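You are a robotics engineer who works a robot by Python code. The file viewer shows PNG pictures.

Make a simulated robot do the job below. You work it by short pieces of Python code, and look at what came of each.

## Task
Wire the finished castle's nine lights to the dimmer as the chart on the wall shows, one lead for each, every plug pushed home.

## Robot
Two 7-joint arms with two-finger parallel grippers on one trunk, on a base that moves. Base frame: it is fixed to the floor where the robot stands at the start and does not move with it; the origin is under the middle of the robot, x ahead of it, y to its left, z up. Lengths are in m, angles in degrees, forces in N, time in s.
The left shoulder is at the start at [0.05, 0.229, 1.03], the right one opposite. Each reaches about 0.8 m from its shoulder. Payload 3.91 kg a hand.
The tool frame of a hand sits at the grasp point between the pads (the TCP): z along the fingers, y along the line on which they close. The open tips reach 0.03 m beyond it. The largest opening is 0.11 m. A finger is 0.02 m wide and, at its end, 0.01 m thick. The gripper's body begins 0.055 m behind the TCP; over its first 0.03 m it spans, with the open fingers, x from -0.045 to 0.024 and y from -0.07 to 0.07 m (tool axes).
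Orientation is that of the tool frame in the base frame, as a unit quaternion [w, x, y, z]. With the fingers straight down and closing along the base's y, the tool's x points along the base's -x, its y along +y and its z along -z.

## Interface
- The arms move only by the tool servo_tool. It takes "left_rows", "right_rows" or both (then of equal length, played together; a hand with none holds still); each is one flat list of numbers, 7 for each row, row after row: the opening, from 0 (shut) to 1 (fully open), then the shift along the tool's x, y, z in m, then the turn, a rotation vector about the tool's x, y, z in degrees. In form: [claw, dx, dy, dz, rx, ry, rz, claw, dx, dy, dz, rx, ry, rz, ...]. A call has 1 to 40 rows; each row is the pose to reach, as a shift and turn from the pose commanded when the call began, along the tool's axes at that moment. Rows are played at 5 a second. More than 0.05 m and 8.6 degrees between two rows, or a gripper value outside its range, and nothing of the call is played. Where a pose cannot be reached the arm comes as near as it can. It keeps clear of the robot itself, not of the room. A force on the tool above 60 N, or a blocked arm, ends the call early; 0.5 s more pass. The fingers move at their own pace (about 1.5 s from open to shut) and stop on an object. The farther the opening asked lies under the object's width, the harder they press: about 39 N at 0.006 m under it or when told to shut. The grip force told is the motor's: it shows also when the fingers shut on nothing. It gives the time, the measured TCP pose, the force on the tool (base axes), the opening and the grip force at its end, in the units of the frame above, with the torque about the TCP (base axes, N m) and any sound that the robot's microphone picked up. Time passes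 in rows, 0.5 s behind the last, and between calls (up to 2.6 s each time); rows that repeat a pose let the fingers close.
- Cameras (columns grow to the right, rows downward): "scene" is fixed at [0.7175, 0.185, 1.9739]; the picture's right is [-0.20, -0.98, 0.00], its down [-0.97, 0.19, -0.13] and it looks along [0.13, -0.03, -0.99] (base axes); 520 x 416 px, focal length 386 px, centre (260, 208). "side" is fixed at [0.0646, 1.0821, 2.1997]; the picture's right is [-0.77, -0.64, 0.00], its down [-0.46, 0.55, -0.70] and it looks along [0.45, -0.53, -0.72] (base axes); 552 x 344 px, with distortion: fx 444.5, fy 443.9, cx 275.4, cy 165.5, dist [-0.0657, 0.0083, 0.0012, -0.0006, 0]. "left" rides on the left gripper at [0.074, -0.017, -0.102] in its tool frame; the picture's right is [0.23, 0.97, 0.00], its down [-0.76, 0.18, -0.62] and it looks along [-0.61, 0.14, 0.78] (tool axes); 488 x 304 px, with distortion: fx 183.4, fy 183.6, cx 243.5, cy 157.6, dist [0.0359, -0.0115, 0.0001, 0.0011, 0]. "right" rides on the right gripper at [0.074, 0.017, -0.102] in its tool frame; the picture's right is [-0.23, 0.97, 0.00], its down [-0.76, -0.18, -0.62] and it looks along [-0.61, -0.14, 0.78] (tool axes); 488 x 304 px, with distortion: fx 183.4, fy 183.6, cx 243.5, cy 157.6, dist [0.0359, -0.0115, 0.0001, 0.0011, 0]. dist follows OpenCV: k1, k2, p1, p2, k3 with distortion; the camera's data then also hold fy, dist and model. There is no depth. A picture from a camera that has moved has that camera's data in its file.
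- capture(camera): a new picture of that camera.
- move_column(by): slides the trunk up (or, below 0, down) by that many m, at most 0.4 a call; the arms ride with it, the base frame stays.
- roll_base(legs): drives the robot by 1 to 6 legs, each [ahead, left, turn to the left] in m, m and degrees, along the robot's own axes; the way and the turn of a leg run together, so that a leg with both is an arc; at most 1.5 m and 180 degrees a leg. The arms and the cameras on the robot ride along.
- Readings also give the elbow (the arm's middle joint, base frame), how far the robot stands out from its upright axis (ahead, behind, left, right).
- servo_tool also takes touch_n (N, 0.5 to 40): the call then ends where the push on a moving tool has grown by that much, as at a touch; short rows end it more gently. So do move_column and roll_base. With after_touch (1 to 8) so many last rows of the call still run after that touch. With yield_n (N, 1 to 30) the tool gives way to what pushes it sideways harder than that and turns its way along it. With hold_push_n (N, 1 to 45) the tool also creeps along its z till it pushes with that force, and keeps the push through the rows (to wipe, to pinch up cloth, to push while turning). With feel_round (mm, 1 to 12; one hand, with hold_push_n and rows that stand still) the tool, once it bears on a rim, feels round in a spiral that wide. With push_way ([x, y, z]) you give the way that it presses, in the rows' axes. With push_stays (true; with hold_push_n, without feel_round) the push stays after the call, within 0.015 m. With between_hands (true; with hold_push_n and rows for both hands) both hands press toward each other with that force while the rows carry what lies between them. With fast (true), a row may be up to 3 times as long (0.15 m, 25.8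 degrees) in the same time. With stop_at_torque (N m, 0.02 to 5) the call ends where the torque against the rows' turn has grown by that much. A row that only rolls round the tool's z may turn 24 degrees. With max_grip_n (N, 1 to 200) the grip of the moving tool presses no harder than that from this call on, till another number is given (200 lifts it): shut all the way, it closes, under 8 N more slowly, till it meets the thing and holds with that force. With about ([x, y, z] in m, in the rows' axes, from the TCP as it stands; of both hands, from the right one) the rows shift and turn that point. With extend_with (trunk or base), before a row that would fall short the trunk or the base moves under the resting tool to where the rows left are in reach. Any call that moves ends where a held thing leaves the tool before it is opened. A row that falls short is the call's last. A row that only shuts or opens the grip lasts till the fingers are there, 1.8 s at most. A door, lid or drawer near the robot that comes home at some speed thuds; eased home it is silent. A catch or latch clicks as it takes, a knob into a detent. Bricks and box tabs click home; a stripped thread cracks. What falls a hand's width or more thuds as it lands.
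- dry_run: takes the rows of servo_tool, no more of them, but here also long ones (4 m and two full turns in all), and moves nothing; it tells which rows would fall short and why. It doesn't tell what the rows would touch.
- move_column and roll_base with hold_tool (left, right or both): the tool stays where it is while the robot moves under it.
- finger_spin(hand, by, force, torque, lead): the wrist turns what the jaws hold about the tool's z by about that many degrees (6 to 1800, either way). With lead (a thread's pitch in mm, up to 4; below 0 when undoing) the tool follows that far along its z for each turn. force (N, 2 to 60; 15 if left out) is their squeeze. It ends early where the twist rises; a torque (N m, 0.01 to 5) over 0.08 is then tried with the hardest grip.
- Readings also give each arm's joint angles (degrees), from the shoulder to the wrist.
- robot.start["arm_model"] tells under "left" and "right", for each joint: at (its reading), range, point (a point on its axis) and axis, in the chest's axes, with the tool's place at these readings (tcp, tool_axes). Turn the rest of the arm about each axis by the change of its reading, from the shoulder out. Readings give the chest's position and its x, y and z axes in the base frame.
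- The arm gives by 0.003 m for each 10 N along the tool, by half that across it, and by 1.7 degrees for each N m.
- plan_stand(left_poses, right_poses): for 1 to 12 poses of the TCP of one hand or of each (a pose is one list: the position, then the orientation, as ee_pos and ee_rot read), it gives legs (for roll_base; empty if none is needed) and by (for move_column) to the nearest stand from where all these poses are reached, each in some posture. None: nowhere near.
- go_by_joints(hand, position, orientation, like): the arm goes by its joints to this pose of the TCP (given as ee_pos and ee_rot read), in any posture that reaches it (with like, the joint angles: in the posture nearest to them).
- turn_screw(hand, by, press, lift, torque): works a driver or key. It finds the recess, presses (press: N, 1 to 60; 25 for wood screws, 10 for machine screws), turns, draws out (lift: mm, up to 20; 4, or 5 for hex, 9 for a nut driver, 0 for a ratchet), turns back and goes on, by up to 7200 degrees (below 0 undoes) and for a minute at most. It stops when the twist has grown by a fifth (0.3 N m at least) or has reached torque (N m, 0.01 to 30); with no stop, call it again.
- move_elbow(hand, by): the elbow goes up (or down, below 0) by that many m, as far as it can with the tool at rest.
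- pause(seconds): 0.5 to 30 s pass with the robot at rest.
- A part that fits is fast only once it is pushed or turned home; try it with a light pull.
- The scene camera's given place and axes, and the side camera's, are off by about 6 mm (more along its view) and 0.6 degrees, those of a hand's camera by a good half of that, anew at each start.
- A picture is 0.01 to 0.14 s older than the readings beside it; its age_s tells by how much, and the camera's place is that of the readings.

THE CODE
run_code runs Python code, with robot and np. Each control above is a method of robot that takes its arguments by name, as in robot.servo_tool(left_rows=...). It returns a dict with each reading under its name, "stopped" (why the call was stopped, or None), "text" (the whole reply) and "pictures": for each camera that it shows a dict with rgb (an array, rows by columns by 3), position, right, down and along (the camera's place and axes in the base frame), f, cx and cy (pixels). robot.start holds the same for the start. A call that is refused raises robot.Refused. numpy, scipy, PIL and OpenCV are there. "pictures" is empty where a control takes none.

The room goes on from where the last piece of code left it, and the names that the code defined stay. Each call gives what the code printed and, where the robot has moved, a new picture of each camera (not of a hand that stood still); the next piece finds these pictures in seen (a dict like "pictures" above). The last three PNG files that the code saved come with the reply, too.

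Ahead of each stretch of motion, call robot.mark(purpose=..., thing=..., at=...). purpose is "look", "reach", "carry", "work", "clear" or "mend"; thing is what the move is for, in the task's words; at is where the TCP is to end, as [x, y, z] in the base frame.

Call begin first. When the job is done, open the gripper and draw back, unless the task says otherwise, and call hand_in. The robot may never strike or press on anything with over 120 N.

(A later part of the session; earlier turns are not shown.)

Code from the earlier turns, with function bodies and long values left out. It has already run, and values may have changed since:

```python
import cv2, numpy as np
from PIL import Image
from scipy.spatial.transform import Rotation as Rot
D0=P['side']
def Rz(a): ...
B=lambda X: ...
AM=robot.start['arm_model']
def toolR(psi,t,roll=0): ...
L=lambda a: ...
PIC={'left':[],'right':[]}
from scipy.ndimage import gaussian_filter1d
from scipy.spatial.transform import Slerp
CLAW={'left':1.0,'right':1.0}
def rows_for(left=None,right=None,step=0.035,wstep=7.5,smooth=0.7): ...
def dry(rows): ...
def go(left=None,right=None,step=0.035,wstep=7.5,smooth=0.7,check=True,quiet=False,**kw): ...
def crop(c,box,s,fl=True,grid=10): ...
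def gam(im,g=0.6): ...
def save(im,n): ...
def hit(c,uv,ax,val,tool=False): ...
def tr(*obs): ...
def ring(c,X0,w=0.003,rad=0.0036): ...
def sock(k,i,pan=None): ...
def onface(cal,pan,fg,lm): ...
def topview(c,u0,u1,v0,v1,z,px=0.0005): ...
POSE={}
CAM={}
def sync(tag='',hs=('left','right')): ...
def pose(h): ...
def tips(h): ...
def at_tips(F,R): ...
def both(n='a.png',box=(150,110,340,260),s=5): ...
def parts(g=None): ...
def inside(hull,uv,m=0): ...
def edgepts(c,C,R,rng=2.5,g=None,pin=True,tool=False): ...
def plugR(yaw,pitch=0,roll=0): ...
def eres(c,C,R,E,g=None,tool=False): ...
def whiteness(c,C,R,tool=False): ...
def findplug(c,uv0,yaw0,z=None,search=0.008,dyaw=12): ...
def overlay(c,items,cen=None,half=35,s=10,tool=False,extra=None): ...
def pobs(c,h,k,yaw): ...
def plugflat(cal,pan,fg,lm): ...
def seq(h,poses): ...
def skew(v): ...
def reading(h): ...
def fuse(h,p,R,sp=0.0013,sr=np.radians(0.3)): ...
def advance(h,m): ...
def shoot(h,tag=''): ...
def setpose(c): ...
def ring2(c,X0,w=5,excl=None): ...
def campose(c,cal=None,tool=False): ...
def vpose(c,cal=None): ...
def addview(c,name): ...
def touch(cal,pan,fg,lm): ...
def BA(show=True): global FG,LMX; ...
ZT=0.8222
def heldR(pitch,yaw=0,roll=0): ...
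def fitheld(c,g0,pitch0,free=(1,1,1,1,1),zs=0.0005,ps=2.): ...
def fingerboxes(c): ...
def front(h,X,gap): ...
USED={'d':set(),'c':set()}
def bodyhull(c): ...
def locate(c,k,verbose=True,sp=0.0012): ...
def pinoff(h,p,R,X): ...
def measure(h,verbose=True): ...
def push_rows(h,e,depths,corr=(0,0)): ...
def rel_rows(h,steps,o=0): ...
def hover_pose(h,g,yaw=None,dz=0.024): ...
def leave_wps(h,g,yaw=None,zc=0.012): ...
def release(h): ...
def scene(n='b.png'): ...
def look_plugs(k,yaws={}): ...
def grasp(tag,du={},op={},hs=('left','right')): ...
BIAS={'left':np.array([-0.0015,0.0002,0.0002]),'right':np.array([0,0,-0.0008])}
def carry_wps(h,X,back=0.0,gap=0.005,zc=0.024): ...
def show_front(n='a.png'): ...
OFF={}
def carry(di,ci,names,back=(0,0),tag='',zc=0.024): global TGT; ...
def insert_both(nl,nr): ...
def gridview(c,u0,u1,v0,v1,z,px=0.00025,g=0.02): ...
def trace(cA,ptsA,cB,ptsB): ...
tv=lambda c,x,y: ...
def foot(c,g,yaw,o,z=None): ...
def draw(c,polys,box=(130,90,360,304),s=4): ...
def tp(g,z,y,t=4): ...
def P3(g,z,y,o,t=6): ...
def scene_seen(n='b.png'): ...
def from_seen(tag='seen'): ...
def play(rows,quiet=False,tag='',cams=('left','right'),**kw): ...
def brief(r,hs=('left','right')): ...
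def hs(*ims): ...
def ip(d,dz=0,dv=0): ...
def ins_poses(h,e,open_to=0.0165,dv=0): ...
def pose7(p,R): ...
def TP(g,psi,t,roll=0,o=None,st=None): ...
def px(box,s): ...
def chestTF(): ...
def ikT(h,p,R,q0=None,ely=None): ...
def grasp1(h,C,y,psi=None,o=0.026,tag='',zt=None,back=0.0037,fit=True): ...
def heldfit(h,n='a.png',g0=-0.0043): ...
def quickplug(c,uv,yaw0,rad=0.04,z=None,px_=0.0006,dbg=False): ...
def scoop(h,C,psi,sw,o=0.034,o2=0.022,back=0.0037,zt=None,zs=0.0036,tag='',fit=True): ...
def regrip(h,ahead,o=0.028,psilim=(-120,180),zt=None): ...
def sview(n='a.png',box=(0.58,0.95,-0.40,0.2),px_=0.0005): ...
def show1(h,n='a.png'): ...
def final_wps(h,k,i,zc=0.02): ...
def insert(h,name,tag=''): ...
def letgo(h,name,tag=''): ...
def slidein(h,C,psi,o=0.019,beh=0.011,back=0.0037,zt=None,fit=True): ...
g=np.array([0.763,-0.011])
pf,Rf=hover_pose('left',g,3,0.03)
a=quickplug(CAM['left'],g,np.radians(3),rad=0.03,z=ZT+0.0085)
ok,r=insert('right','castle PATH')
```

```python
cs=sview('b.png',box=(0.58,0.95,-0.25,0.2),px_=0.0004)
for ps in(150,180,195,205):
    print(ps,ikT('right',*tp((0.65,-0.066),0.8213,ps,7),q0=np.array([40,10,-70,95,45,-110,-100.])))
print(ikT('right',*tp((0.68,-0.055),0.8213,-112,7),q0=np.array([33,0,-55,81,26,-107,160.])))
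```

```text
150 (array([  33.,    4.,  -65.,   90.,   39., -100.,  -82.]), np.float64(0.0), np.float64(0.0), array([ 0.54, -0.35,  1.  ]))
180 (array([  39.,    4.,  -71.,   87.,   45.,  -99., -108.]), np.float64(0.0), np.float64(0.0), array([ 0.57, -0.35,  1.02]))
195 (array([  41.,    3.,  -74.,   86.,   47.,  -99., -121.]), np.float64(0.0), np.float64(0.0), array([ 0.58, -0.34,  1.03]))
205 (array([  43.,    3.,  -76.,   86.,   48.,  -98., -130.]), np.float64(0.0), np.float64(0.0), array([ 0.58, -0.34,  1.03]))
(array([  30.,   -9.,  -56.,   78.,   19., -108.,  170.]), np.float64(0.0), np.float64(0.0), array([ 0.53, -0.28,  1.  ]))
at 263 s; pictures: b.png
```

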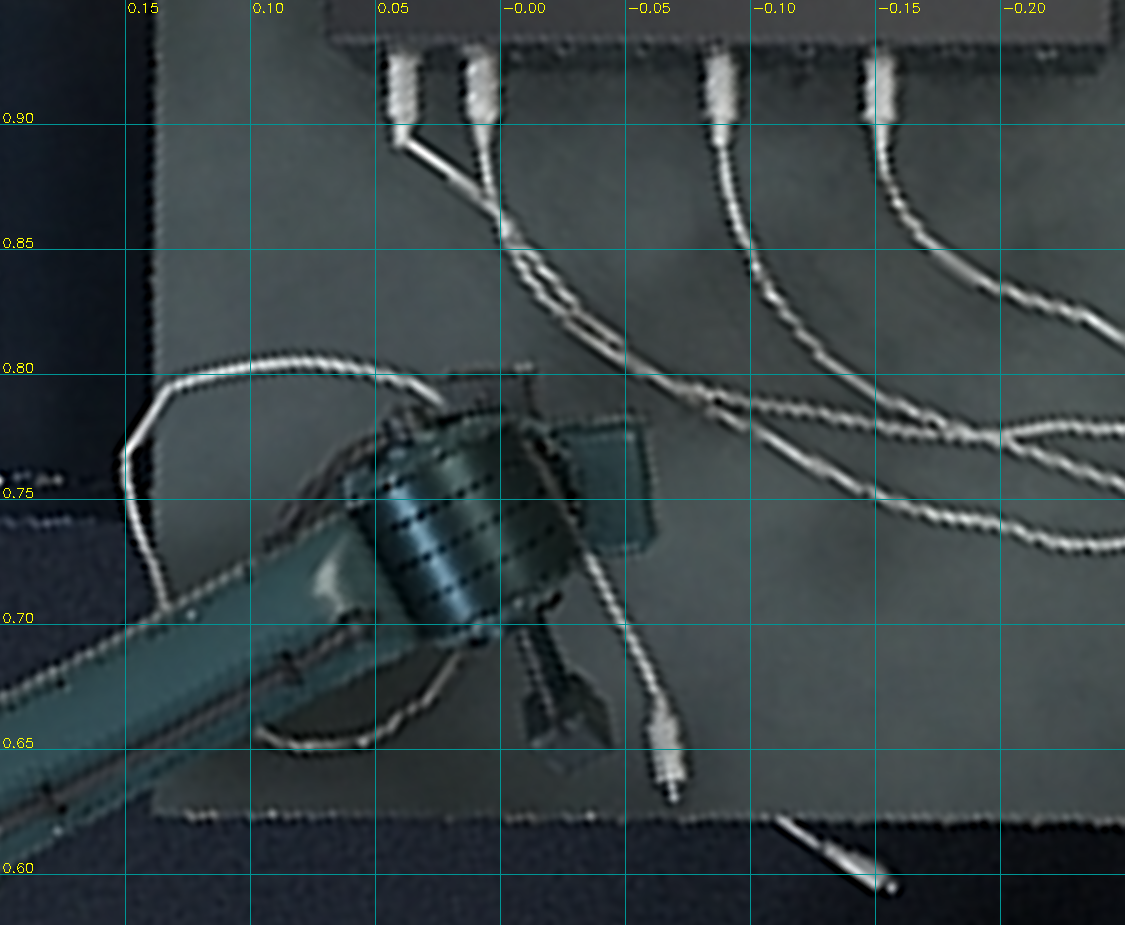

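```python
x,m,e=fitheld(CAM['left'],np.array([0.003,0,0.0255]),6,zs=0.001,ps=5);print(x,m,e)
xh=x[0] if m>10 else 0.003
G=np.array([0.848,0.075]);g6=np.array([0.650,-0.066])
wl=[TP([0.765,-0.005,0.85],5,7,0,0,0.015),TP([0.842,0.07,0.848],8,7,0,0,0.02),TP([*G,0.8255],8,7,0,0,0.01)]
p0,R0=POSE['right'];pf,Rf=hover_pose('right',g6,188,0.026)
wr=[(p0+[-0.003,0,0.022],R0,None,0.014),(p0+[-0.04,0.01,0.04],toolR(12,7),0.026),TP([0.77,-0.40,0.90],70,7,0,0.028),TP([0.69,-0.2,0.885],140,7,0,0.03),TP([0.656,-0.075,0.865],184,7,0,0.03),(pf,Rf,0.03,0.02)]
rows=rows_for(left=wl,right=wr,step=0.04,wstep=8.2);n=len(rows['left']);print(n)
rl=rows_for(left=wl)['left'];d=np.array([np.cos(np.radians(8)),np.sin(np.radians(8))]);bk=xh+0.005
ex=seq('left',[TP([*G,0.8255],8,7,0,0.0165)]*2+[TP([*(G-d*bk*0.7),0.8228],8,7,0,0.0165),TP([*(G-d*bk),0.8215],8,7,0,0.0165),TP([*(G-d*bk),0.8215],8,7,0,0.0165)]+[TP([*(G-d*bk),0.8215],8,7,0,0)]*4)
rl=np.vstack([rl,ex]);print(len(rl))
rows['left']=np.vstack([rl]+[rl[-1]]*(n-len(rl)))
t=dry(rows);print(t)
if 'every row' in t:
    robot.mark(purpose="reach",thing="both plugs of the lead for channel 4 (left grips anew)",at=L(B(tp(g6,0.8213,188,7)[0])))
    r=play(rows,cams=('right',))
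    a=quickplug(CAM['right'],g6,np.radians(188),rad=0.04);print(a and (a[0],np.degrees(a[1]),a[2]))
    save(gam(gridview(CAM['right'],0.60,0.72,-0.13,0.0,ZT+0.005,px=0.0002,g=0.01)),'b.png')
```

```text
[ 0.002  -0.0002  0.0255  2.9431 -0.8162  2.3905 -0.3163] 35 0.2968248400986801
27
20
right hand would fall short: row 26, 27 (row 26: joint 6, 7 at its end (1 is at the shoulder); short by 0.007 m and 51.0 degrees; another posture of the arm reaches the last pose; with extend_with the robot looks for a place from which the rows are in reach)
at 267 s; pictures: scene, side
```

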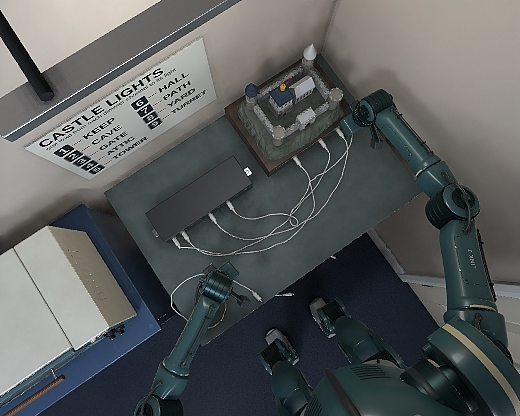

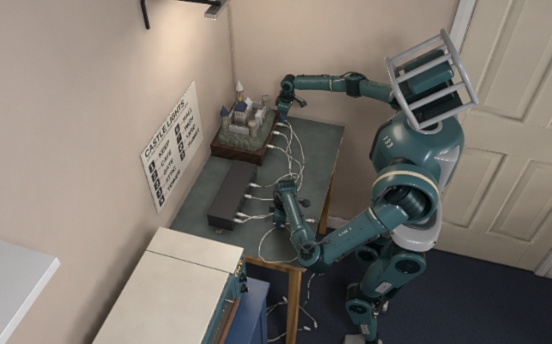

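```python
def dense(h,wps,step,wstep,smooth):
    p0,R0=pose(h);ps=[p0];Rs=[R0];cs=[CLAW[h]]
    for w in wps:
        ps.append(np.array(w[0],float));Rs.append(Rs[-1] if w[1] is None else w[1]);cs.append(cs[-1] if len(w)<3 or w[2] is None else w[2]/0.11)
    s=[0.]
    for i in range(1,len(ps)):
        st=wps[i-1][3] if len(wps[i-1])>3 else step
        a=np.degrees(np.linalg.norm(Rot.from_matrix(Rs[i]@Rs[i-1].T).as_rotvec()))
        s.append(s[-1]+max(np.linalg.norm(ps[i]-ps[i-1])/st,a/wstep,0.3))
    s=np.array(s);pad=2.2*smooth
    ss=np.arange(-pad*2,s[-1]+pad*2,0.02);sc_=np.clip(ss,0,s[-1])
    Pp=np.column_stack([np.interp(sc_,s,np.array(ps)[:,k]) for k in range(3)])
    rv=(Rot.from_matrix(R0).inv()*Slerp(s,Rot.from_matrix(np.array(Rs)))(sc_)).as_rotvec(degrees=True)
    for i in range(1,len(rv)):
        a=np.linalg.norm(rv[i])
        if a>1 and np.linalg.norm(rv[i]-rv[i-1])>90: rv[i]=rv[i]/a*(a-360)
    A=np.column_stack([np.interp(sc_,s,cs),(Pp-p0)@R0,rv]);end=A[-1].copy()
    if smooth>0:A=gaussian_filter1d(A,smooth/0.02,axis=0,mode='nearest')
    return ss,A,s[-1],end
rows=rows_for(left=wl,right=wr,step=0.04,wstep=8.0);n=len(rows['left'])
rows['left']=np.vstack([rl]+[rl[-1]]*(n-len(rl)))
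t=dry(rows);print(n,t)
if 'every row' in t:
    robot.mark(purpose="reach",thing="both plugs of the lead for channel 4 (left grips anew)",at=L(B(tp(g6,0.8213,188,7)[0])))
    r=play(rows,cams=('right',))
    a=quickplug(CAM['right'],g6,np.radians(188),rad=0.04);print(a and (a[0],np.degrees(a[1]),a[2]))
    save(gam(gridview(CAM['right'],0.60,0.72,-0.13,0.0,ZT+0.005,px=0.0002,g=0.01)),'b.png')
```

```text
28 every row is in reach
t=276.9 stopped=None
 left tips=[0.841  0.0737 0.8213] rd-est=[-0.1 -1.3 -1. ] F=[ 0.5 -0.1  0.3] open=0.0109 grip=38.7 elbow=[0.58 0.26 1.09] q=[ 50  32 -68  78  52 -77  52]
 right tips=[ 0.654  -0.0654  0.8486] rd-est=[0.1 0.1 0.4] F=[-0.4 -0.2 -0.9] open=0.0292 grip=0.1 elbow=[ 0.64 -0.35  1.11] q=[  62    6  -94   88   69  -85 -104]
 {'stops so far': '1, the hardest at 88 N'}
(array([ 0.6503, -0.0698,  0.8274]), np.float64(184.05061531006598), 118)
at 278 s; pictures: scene, right, left, side, b.png
```

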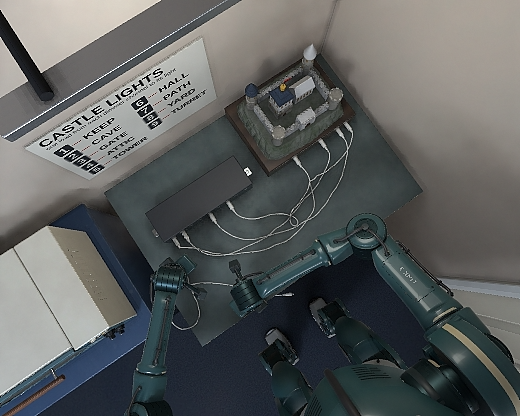

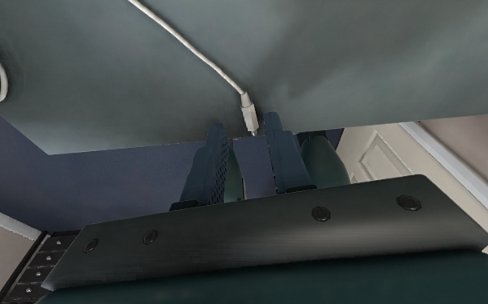

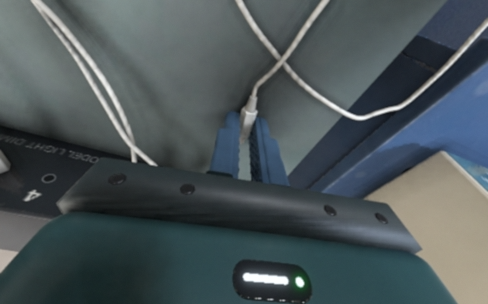

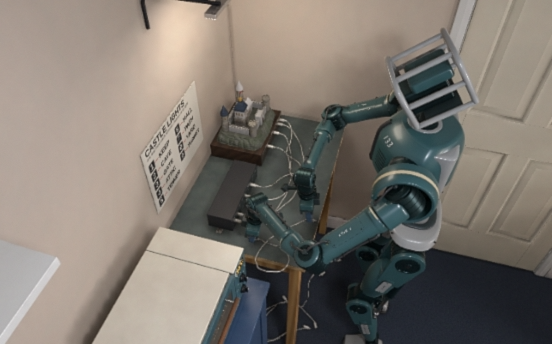

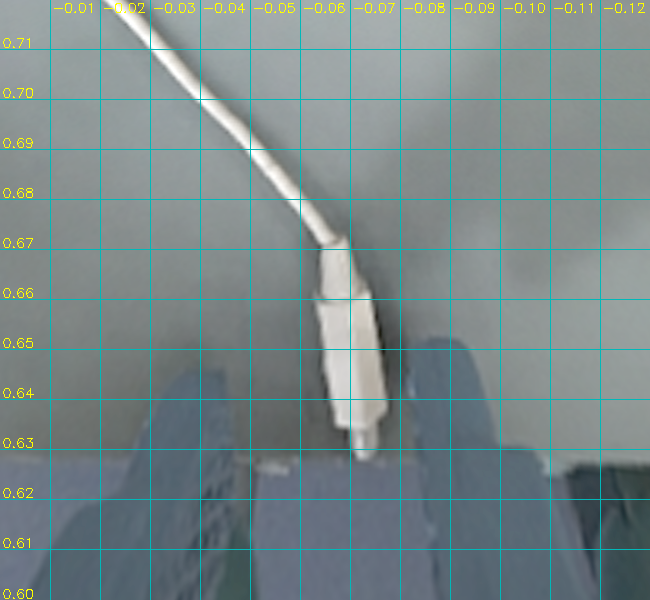

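```python
from_seen()
c=shoot('right');setpose(c);a2=quickplug(c,a[0],a[1],rad=0.025)
C,y,q=findplug(c,a2[0][:2],a2[1],search=0);print(a2,C,np.degrees(y),q)
if np.linalg.norm(a2[0]-a[0])<0.012 and q[0]>40:
    robot.mark(purpose="reach",thing="second plug of the lead for channel 4",at=L(B(tp(C,0.8213,188,7)[0])))
    r=scoop('right',C,np.degrees(y),0,o=0.028)
heldfit('left','b.png',g0=-0.002)
```

```text
(array([ 0.6494, -0.07  ,  0.8274]), np.float64(3.2440741807276767), 143) [ 0.6496 -0.0701  0.8274] 189.02758647916622 (72, 0.28, np.float64(-0.59))
t=284.3 stopped=None
 right tips=[ 0.6535 -0.0695  0.8214] rd-est=[ 0.7  0.  -0.1] F=[-0.7 -0.6 -0.6] open=0.0105 grip=38.9 elbow=[ 0.63 -0.36  1.1 ] q=[  60    6  -96   86   68  -82 -106]
 {'stops so far': '1, the hardest at 88 N'}
 held right [-0.0044 -0.0001  0.0253  7.8588 -0.9623 16.7124 -0.5852] 28 0.31
 held left [ 0.0011  0.0001  0.025   6.6596 -0.3597  2.5561  0.089 ] 13 0.3
at 285 s; pictures: scene, right, side, a.png, b.png
```

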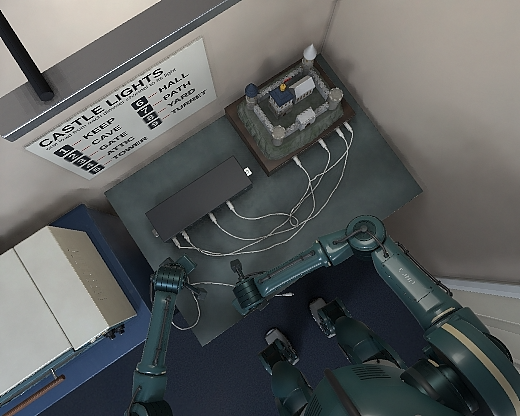

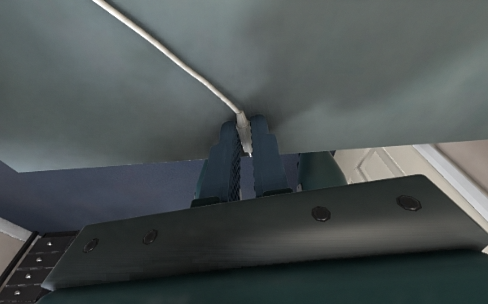

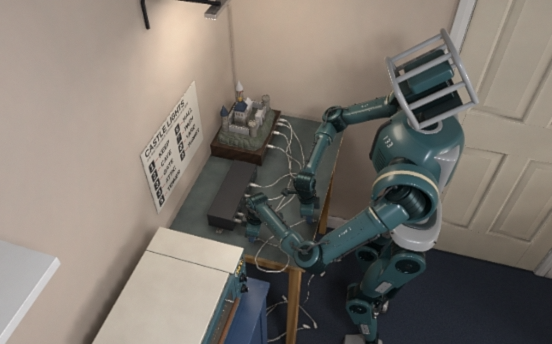

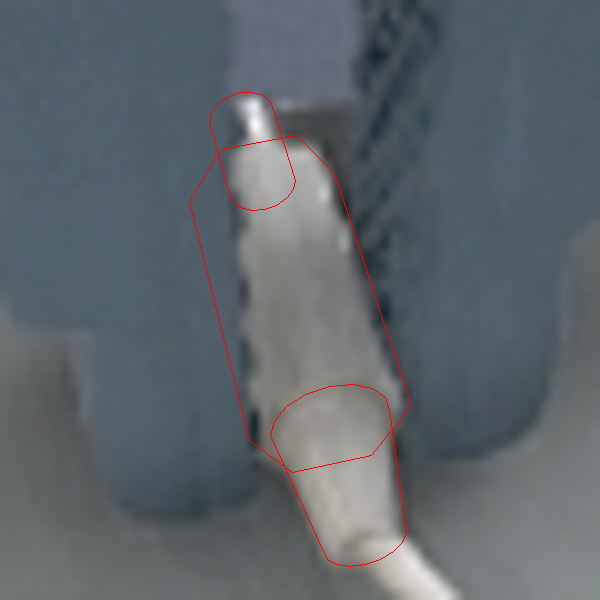

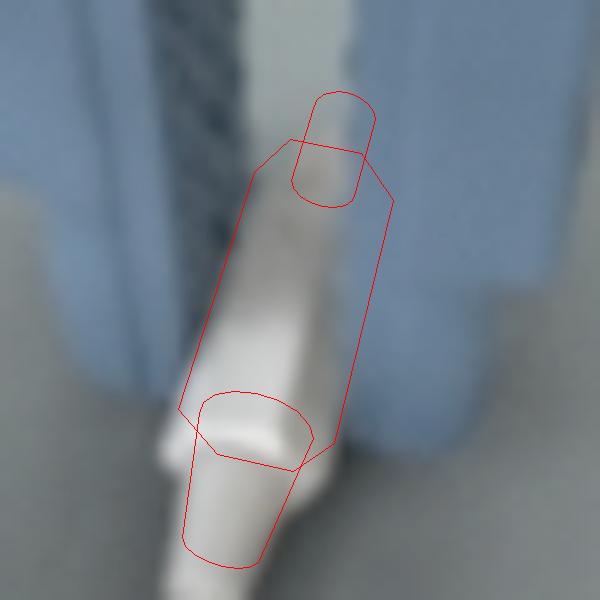

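```python
x,m,e=fitheld(CAM['left'],np.array([0.005,0,0.025]),6.7,zs=0.0003);print(x,m,e)
h='left';p,R=POSE[h];y0=np.radians(8);d=np.array([np.cos(y0),np.sin(y0),0])
robot.mark(purpose="mend",thing="plug of the lead for channel 4, gripped farther back",at=L(B(p-d*0.01)))
r=play({h:seq(h,[(p+[0,0,0.0005],R,0.02),(p-d*0.006+[0,0,0.0007],R,0.02),(p-d*0.011+[0,0,0.0007],R,0.02)])},cams=(h,),quiet=True)
C0=p+R@np.array([0.005,0,0.025]);C0[2]=ZT+0.0052
res=[findplug(CAM[h],(C0-d*s)[:2],y0,search=0) for s in(0,0.004,0.008)]
for q in res:print(q[0],np.degrees(q[1]),q[2])
C,y,q=max(res,key=lambda q:q[2][0]/(0.2+q[2][1]))
save(gam(overlay(CAM[h],[(C,plugR(y))],half=35,s=10)),'b.png')
```

```text
[ 0.0048  0.0003  0.025   6.4964  0.0501  3.1579 -0.4015] 36 0.2885342771805123
[0.8357 0.0729 0.8274] 14.780724867577403 (35, 0.56, np.float64(-0.06))
[0.8294 0.0724 0.8274] 11.922029495279693 (44, 0.52, np.float64(0.01))
[0.8294 0.0724 0.8274] 11.799954715572277 (43, 0.5, np.float64(-0.01))
at 289 s; pictures: scene, left, side, b.png
```

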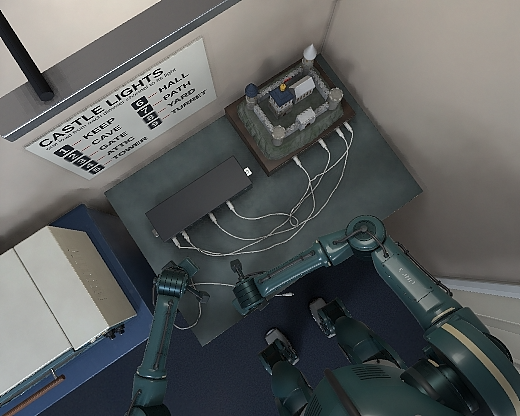

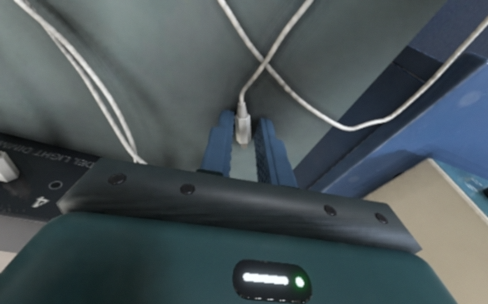

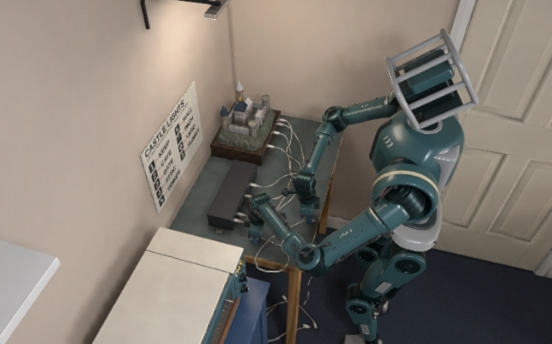

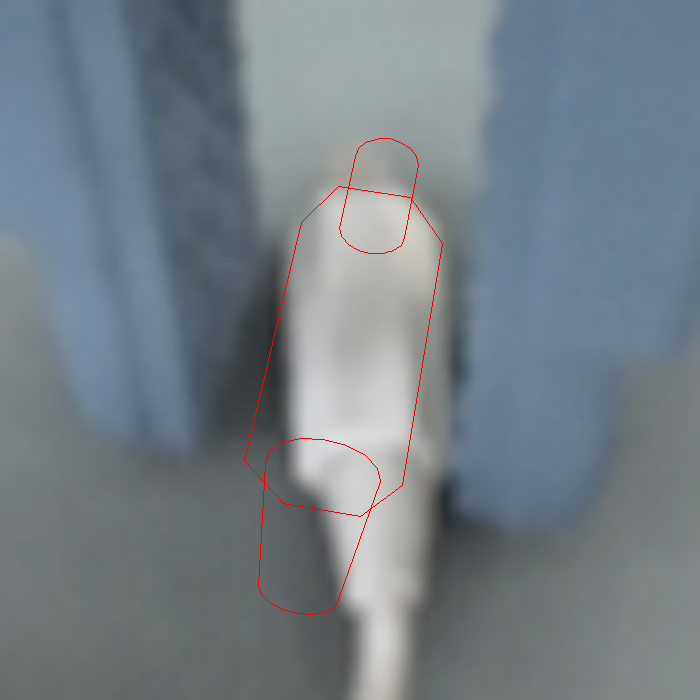

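```python
c1=CAM['left'];from_seen();c2=CAM['left']
for c in(c1,c2):
    C,y,q=findplug(c,(0.830,0.071),np.radians(27),search=0);print(C,np.degrees(y),q)
c=shoot('left');setpose(c);C,y,q=findplug(c,C[:2],y,search=0);print(C,np.degrees(y),q)
ov=overlay(c,[(C,plugR(y))],half=35,s=10)
if q[0]>35 and q[1]<0.5:
    psi=np.degrees(y)-6;d=np.array([np.cos(np.radians(psi)),np.sin(np.radians(psi)),0]);F=C-d*0.005;t0=tips('left')
    ps=[P3((t0+F)/2,0.8222,(8+psi)/2,0.02,7),P3(F,0.8218,psi,0.02,7),P3(F,0.8215,psi,0.018,7),P3(F,0.8215,psi,0,7)]
    r=play({'left':seq('left',ps)},cams=('left',));heldfit('left')
save(gam(ov),'b.png')
```

```text
[0.8302 0.071  0.8274] 23.73054889169336 (80, 0.33, np.float64(-0.04))
[0.8301 0.071  0.8274] 23.662885667672402 (80, 0.33, np.float64(-0.05))
[0.8301 0.071  0.8274] 23.718009681407306 (77, 0.32, np.float64(-0.04))
t=295.0 stopped=None
 left tips=[0.8253 0.0696 0.8215] rd-est=[-0.3  0.7  0.2] F=[ 1.  -0.5  0.1] open=0.0104 grip=38.7 elbow=[0.58 0.26 1.08] q=[ 48  32 -67  82  50 -80  64]
 {'stops so far': '1, the hardest at 88 N'}
 held left [-0.0062  0.      0.025   7.3022  0.0696 -0.0549 -0.4034] 28 0.12
at 296 s; pictures: scene, left, side, a.png, b.png
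```

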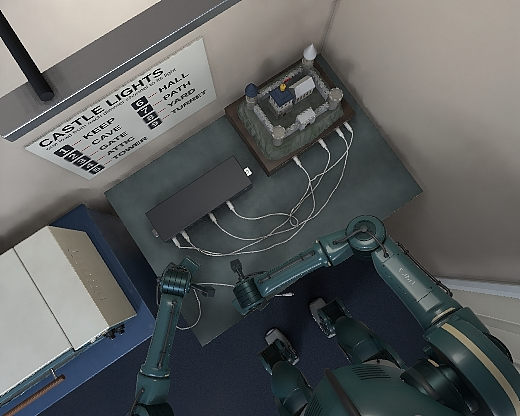

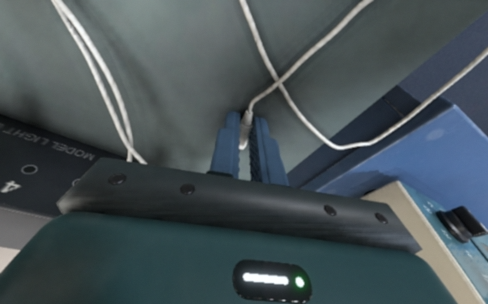

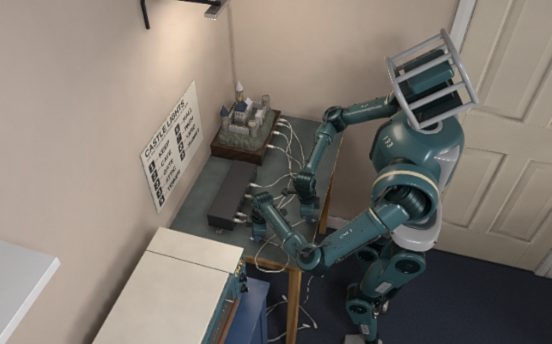

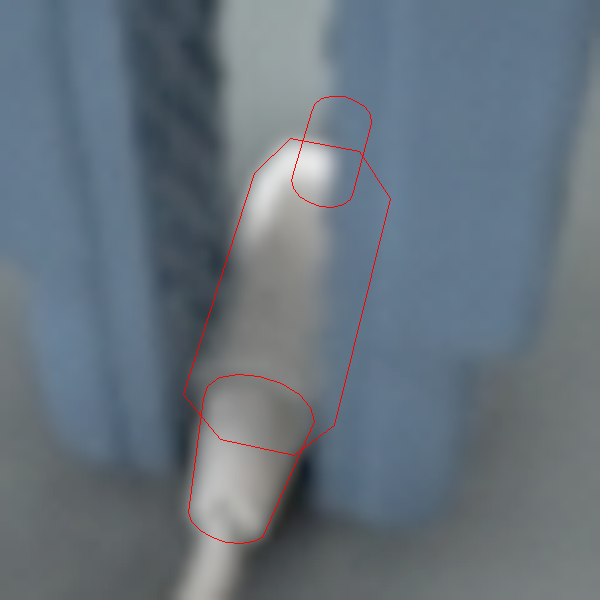

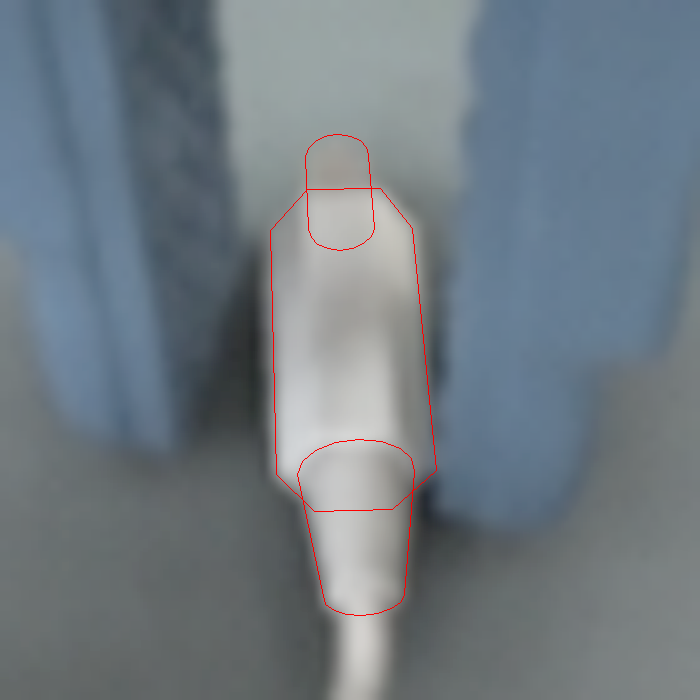

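```python
TGT={'left':('d',3),'right':('c',3)};OFF.clear();BIAS['right']=np.array([0,0,0.0008])
wl=[TP([0.826,0.066,0.85],16,7,0,0,0.012),TP([0.835,0.04,0.89],10,7,0,0,0.012),TP([0.85,-0.04,0.89],2,7,0,0,0.012)]+final_wps('left','d',3)
wr=[TP([0.657,-0.075,0.85],186,7,0,0,0.02),TP([0.69,-0.16,0.90],140,7,0,0),TP([0.77,-0.30,0.91],70,7,0,0),TP([0.845,-0.405,0.895],10,7,0,0)]+final_wps('right','c',3)
robot.mark(purpose="carry",thing="lead from channel 4 to ATTIC",at=L(B(wl[-1][0])))
r=go(left=wl,right=wr,wstep=8);show_front()
```

```text
t=304.0 stopped=None
 left tips=[ 0.8883 -0.0579  0.8548] rd-est=[-0.4 -0.1  0.5] F=[ 1.1 -0.5 -0.5] open=0.0105 grip=39.5 elbow=[0.64 0.14 1.11] q=[ 60   9 -70  57  52 -81  45]
 right tips=[ 0.8895 -0.4177  0.856 ] rd-est=[-0.7 -0.  -0.5] F=[-0.2  0.1 -0.1] open=0.0106 grip=39.3 elbow=[ 0.59 -0.52  1.13] q=[ 57  37 -66  65  63 -76  24]
 {'stops so far': '1, the hardest at 88 N'}
 held left [-0.0063  0.0001  0.025   7.1243  0.2861  0.3505 -0.541 ] 24 0.19
left sockets [(6, 0.92), (8, 0.93), (9, 0.93)] res [ 0.   0.1 -0.1  0.1  0.1 -0.1] dp [ 1.  -0.1  1. ] dr [ 0.02 -0.01 -0.01] sd [0.4 0.2 0.4]
 pin-socket mm [-5.5  0.1  1.4]
 held right [-0.0042  0.0001  0.0253  6.8657  0.2079 21.5989 -0.448 ] 37 0.24
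right sockets [(1, 0.94), (2, 0.95), (7, 0.93)] res [ 0.1  0.1 -0.1 -0.   0.  -0. ] dp [ 0.1 -0.1 -0.3] dr [ 0.06  0.   -0.04] sd [0.2 0.2 0.2]
 pin-socket mm [-5.3 -0.1  0.1]
at 306 s; pictures: scene, right, left, side, a.png
```

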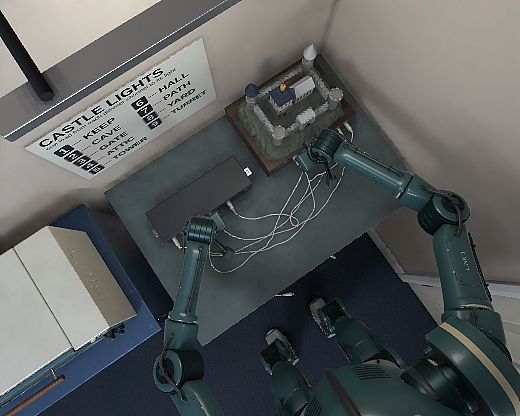

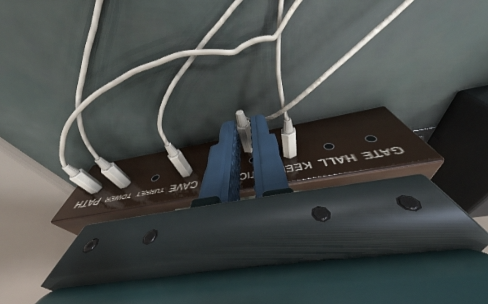

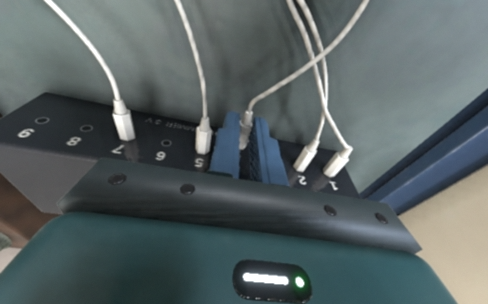

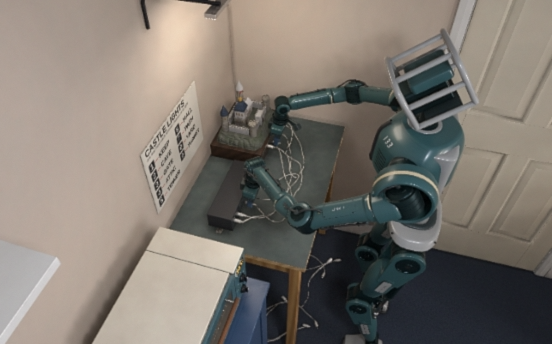

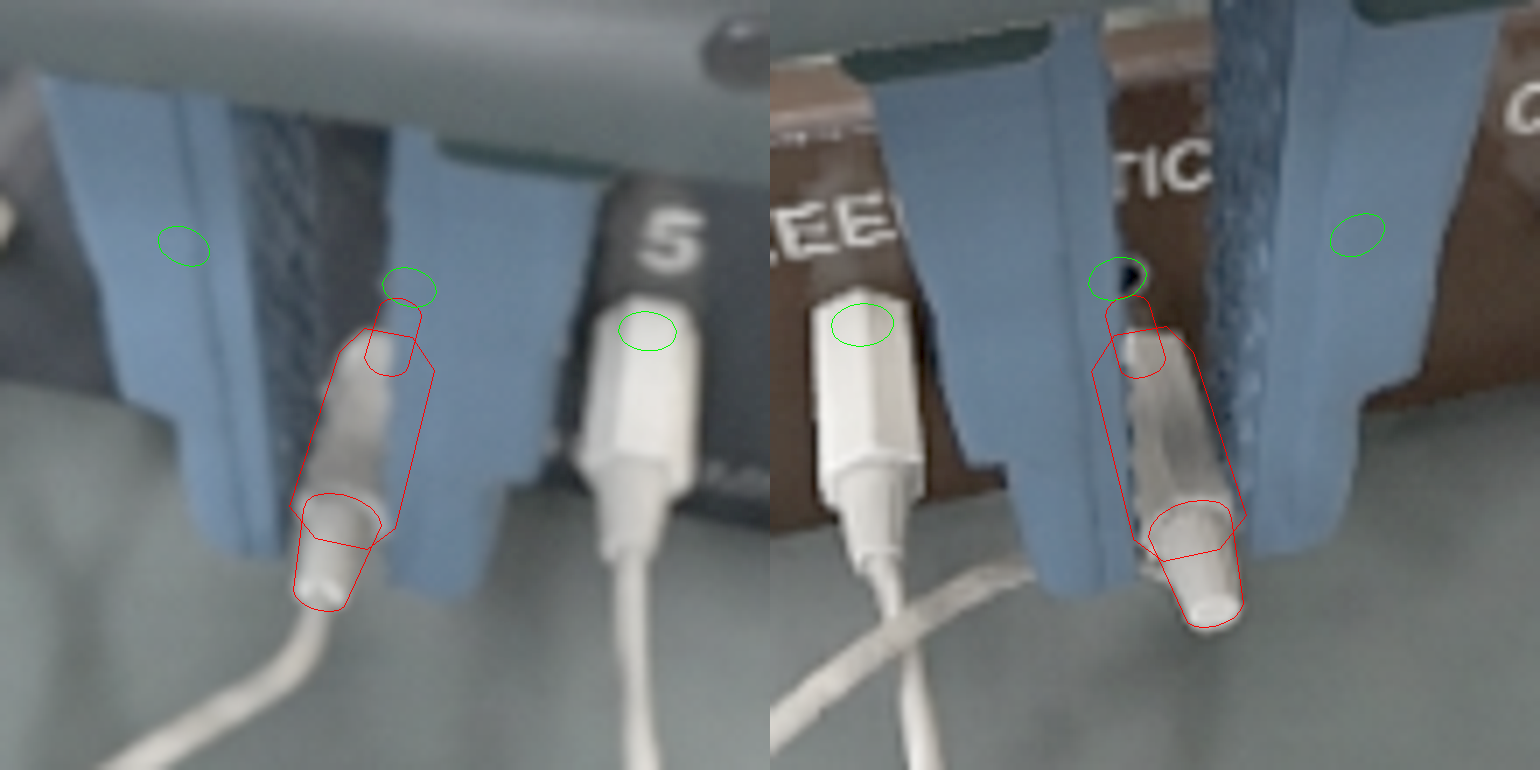

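```python
ok,r=insert('left','dimmer channel 4')
if ok:
    letgo('left','dimmer channel 4')
    ok,r=insert('right','castle ATTIC')
    if ok:letgo('right','castle ATTIC')
print(ok,USED)
```

```text
t=308.6 stopped=None
 left tips=[ 0.9093 -0.0581  0.8538] rd-est=[-8.5 -0.2  2.5] F=[-17.2   1.5   4.9] open=0.0104 grip=39.0 elbow=[0.65 0.12 1.11] q=[ 61   5 -69  48  53 -80  41]
 {'heard': 'snap', 'stops so far': '1, the hardest at 88 N'}
  depth/offset mm [ 7.6 -0.3  1.3] n 3
t=310.7 stopped=None
 left tips=[ 0.9026 -0.058   0.8538] rd-est=[1.8 0.2 0.3] F=[0.9 0.9 0.9] open=0.0186 grip=0.0 elbow=[0.64 0.12 1.11] q=[ 61   6 -69  51  52 -79  42]
 {'stops so far': '1, the hardest at 88 N'}
t=313.0 stopped=None
 right tips=[ 0.9103 -0.4177  0.8561] rd-est=[-6.2  0.3 -0.4] F=[-14.1  -0.2   2.4] open=0.0105 grip=38.4 elbow=[ 0.6  -0.5   1.13] q=[ 59  34 -66  58  63 -76  21]
 {'heard': 'snap', 'stops so far': '1, the hardest at 88 N'}
  depth/offset mm [8.9 0.  1. ] n 3
t=314.8 stopped=None
 right tips=[ 0.9044 -0.4177  0.856 ] rd-est=[-0.  -0.1 -0. ] F=[-0.3  0.  -0.3] open=0.0187 grip=0.0 elbow=[ 0.6  -0.5   1.13] q=[ 59  34 -66  59  63 -76  22]
 {'stops so far': '1, the hardest at 88 N'}
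True {'d': {0, 1, 3, 4, 6}, 'c': {2, 3, 5, 7, 8}}
at 315 s; pictures: scene, right, left, side
```

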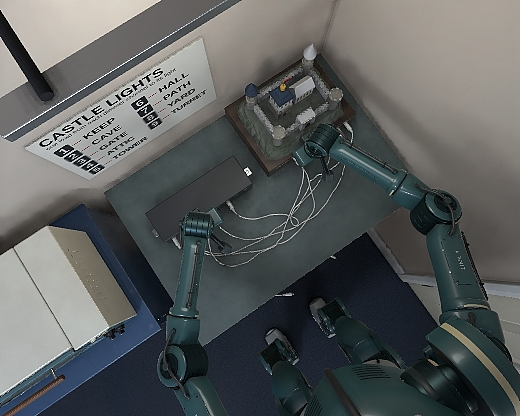

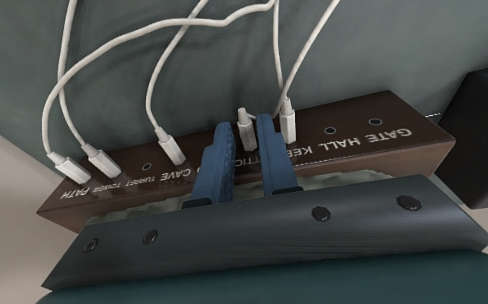

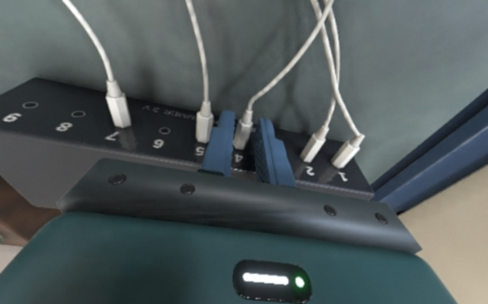

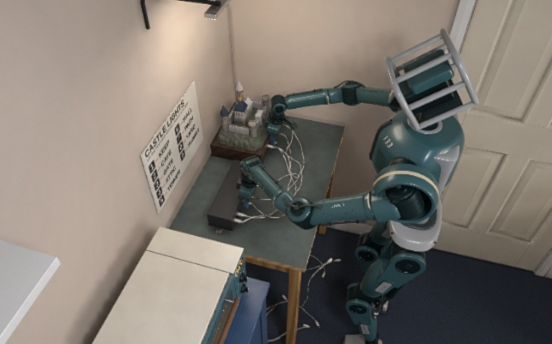

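```python
from_seen();cs=dict(seen['scene']);cs['h']='scene';cd=D0|{'rgb':seen['side']['rgb']}
save(gam(crop(cd,(250,235,380,344),9,False),0.5),'a.png')
save(gam(crop(cs,(130,220,400,400),5,False),0.5),'b.png')
Image.fromarray(gam(seen['side']['rgb'],0.6)).resize((1380,860),Image.LANCZOS).save('c.png')
```

```text
at 315 s; pictures: a.png, b.png, c.png
```

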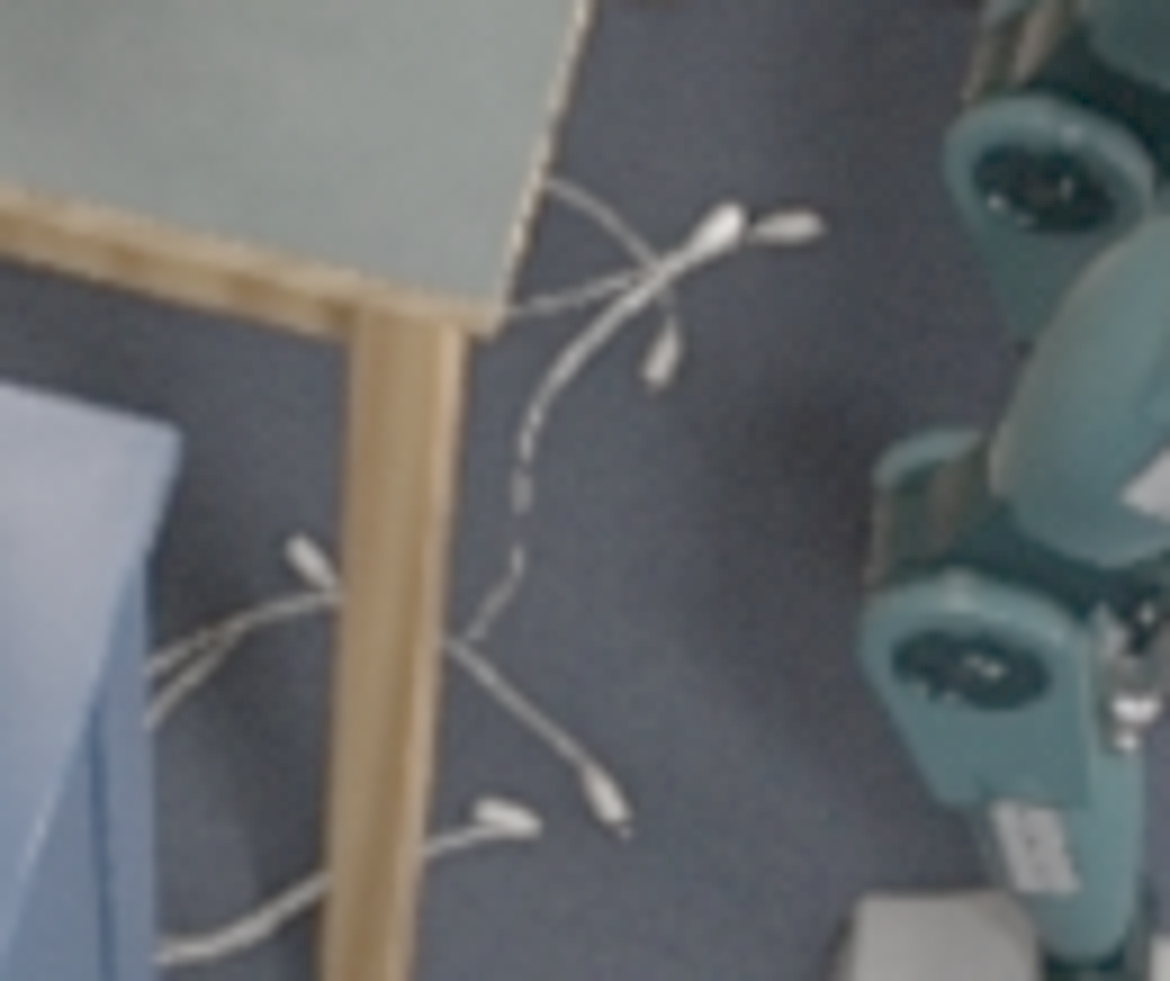

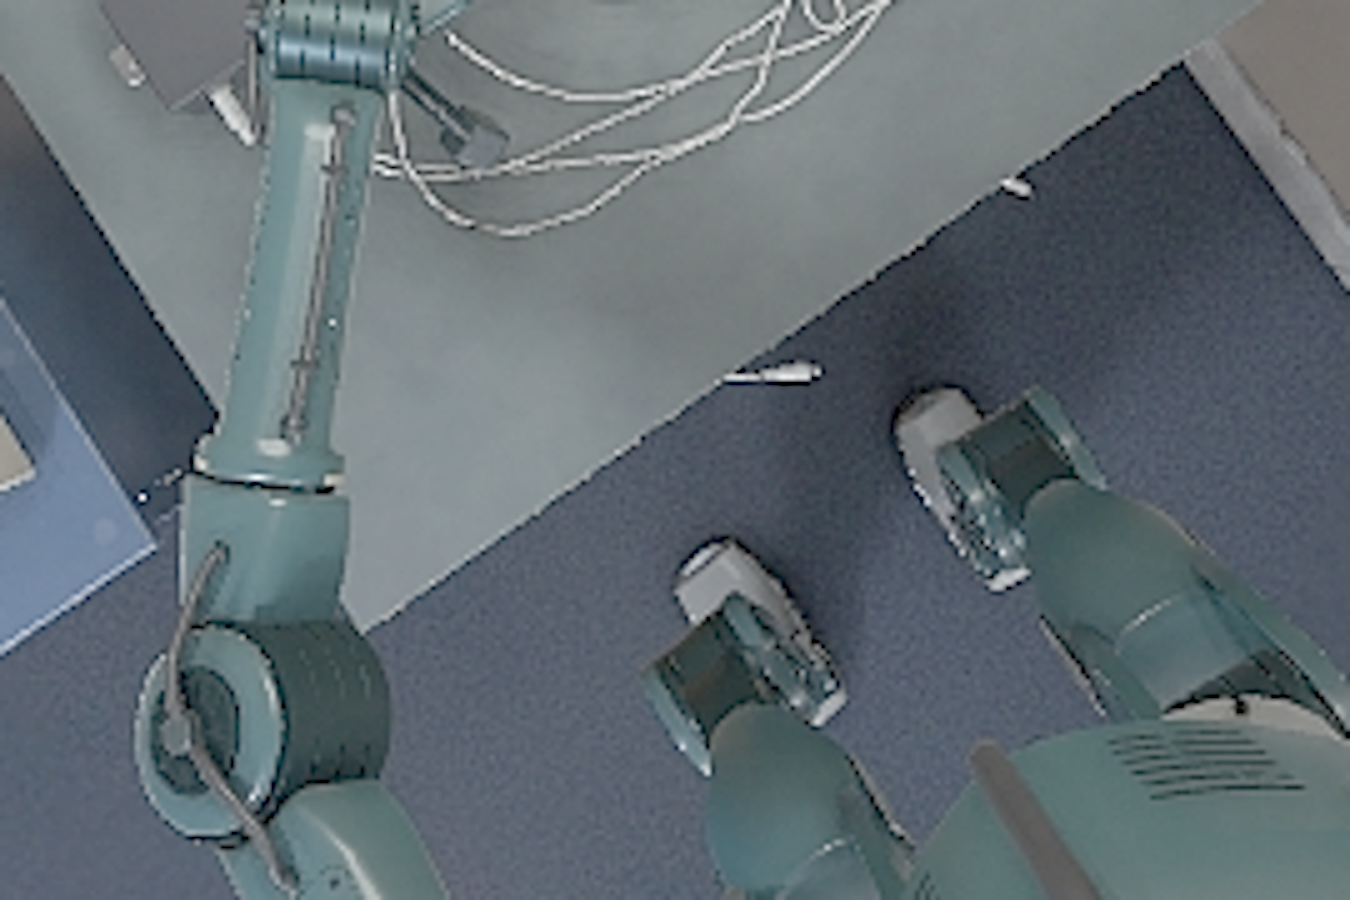

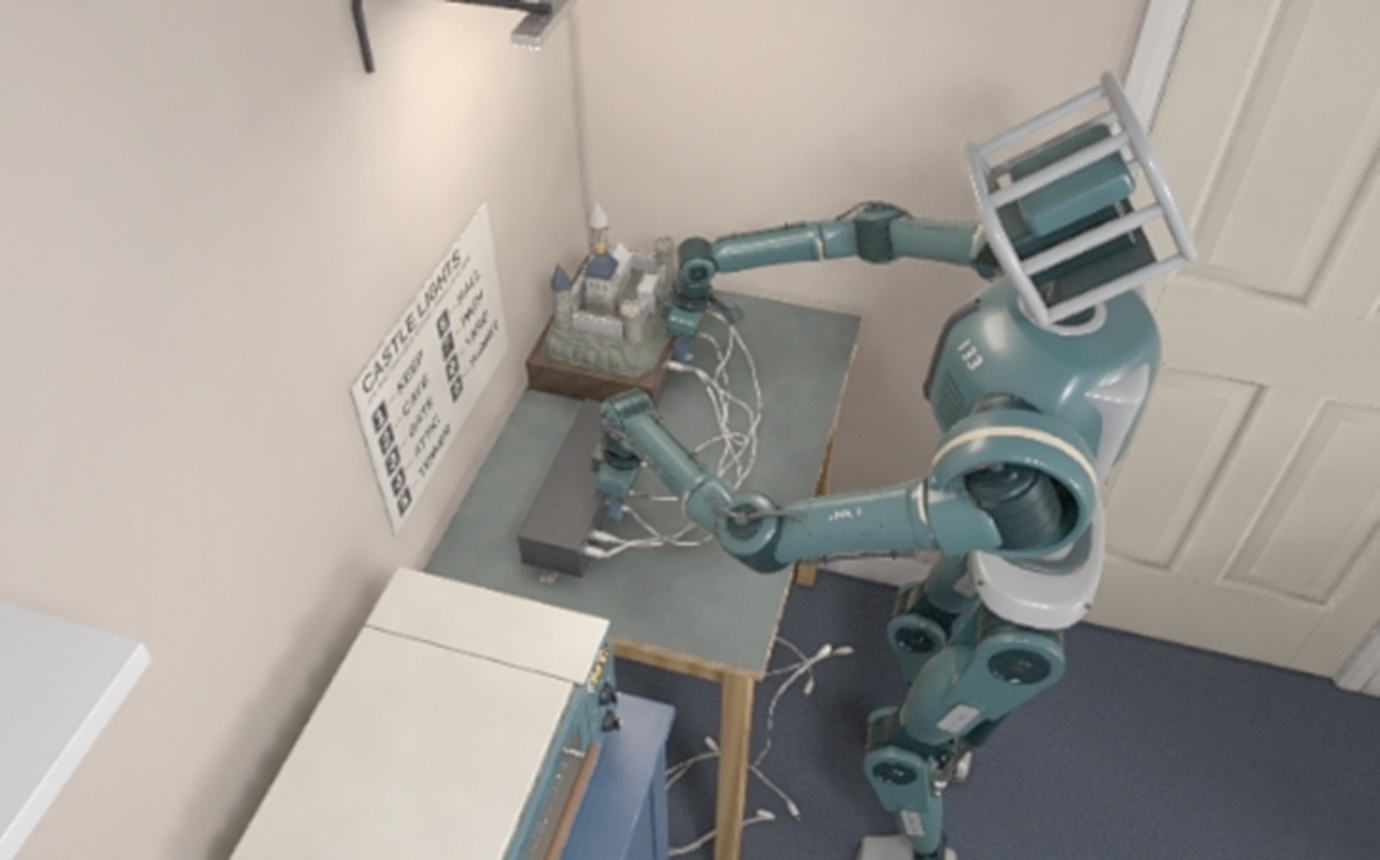

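```python
a=px((250,235),9)
for n,q in {'4a':(790,228),'4b':(662,362),'A1':(603,795),'B1':(507,817),'x':(308,560),'H-cable':(470,640)}.items():print(n,hit(cd,a(*q),2,0.005))
b=px((130,220),5)
print('H',tr((cd,a(722,228)),(cs,b(795,373))),'4a',tr((cd,a(790,228)),(cs,b(1015,187))))
print('leg foot',hit(cd,(318,343),2,0))
for h in['left','right']:
    m=AM[h];print(h);[print('  ',np.round(m['point'][i],3),np.round(m['axis'][i],2),m['at'][i],m['range'][i]) for i in range(7)];print('  tcp',m['tcp'])
print(robot.start['text'][:3000])
```

```text
4a [ 0.5321 -0.4513  0.005 ]
4b [ 0.5905 -0.3348  0.005 ]
A1 [ 0.5647 -0.0505  0.005 ]
B1 [ 0.6144 -0.0228  0.005 ]
x [ 0.7658 -0.146   0.005 ]
H-cable [ 0.6607 -0.1226  0.005 ]
H (array([ 0.5584, -0.1533,  0.4528]), [0.0007, 0.0007]) 4a (array([ 0.5316, -0.4503,  0.0069]), [0.0005, 0.0005])
leg foot [0.5344 0.0488 0.    ]
left
   [0.05  0.165 0.   ] [ 0. -1.  0.] 96.95 [-66.0, 170.0]
   [0.05  0.229 0.   ] [-0.12  0.    0.99] 37.92 [-23.0, 147.0]
   [0.123 0.286 0.009] [-0.78 -0.61 -0.1 ] -69.02 [-147.0, 147.0]
   [0.303 0.405 0.038] [ 0.33 -0.28 -0.9 ] 89.75 [2.0, 144.0]
   [0.37  0.347 0.081] [-0.53  0.73 -0.43] 95.94 [-164.0, 164.0]
   [0.478 0.197 0.168] [-0.81 -0.59  0.  ] -115.17 [-115.0, 115.0]
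   [0.478 0.197 0.112] [0. 0. 1.] 54.18 [-172.0, 172.0]
  tcp [0.4778, 0.197, -0.0225]
right
   [ 0.05  -0.165  0.   ] [ 0. -1.  0.] 106.29 [-66.0, 170.0]
   [ 0.05  -0.229  0.   ] [ 0.28  0.   -0.96] 37.21 [-23.0, 147.0]
   [ 0.121 -0.285  0.021] [ 0.76 -0.6   0.22] -64.14 [-147.0, 147.0]
   [ 0.295 -0.402  0.081] [-0.51 -0.35  0.79] 114.75 [2.0, 144.0]
   [ 0.316 -0.32   0.13 ] [0.04 0.9  0.43] -60.74 [-164.0, 164.0]
   [ 0.325 -0.136  0.217] [-1.    0.05  0.  ] 115.16 [-115.0, 115.0]
   [ 0.325 -0.136  0.162] [-0.  0. -1.] -92.7 [-172.0, 172.0]
  tcp [0.3251, -0.1359, 0.0271]
clock: 0.0
left_ee_pos: [0.4782, 0.197, 1.0082]
left_ee_rot: [0.0, -0.001, 1.0, -0.001]
left_ft_force: [0.4, 0.5, -0.9]
left_torque: [0.01, 0.03, 0.02]
left_opening: 0.1099
left_finger_force: 0.1
left_joint angles: [97.0, 37.9, -69.0, 89.7, 95.9, -115.2, 54.2]
left_elbow: [0.3056, 0.4075, 1.0692]
right_ee_pos: [0.3247, -0.1359, 1.0577]
right_ee_rot: [0.001, -0.001, 1.0, -0.001]
right_ft_force: [0.7, -0.3, -0.3]
right_torque: [-0.03, -0.02, -0.01]
right_opening: 0.1101
right_finger_force: 0.2
right_joint angles: [106.3, 37.2, -64.1, 114.8, -60.7, 115.2, -92.7]
right_elbow: [0.2945, -0.4015, 1.111]
trunk travel left (down, up): [-0.25, 0.253]
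robot x, y, heading: [-0.0038, -0.0027, 0.4]
stands out: [0.525, 0.295, 0.476, 0.471]
chest position: [-0.0009, 0.0001, 1.03]
chest axes: [[1.0, 0.0, 0.0], [0.0, 1.0, 0.0], [0.0, 0.0, 1.0]]
at 315 s; pictures: none, as the robot has not moved
```

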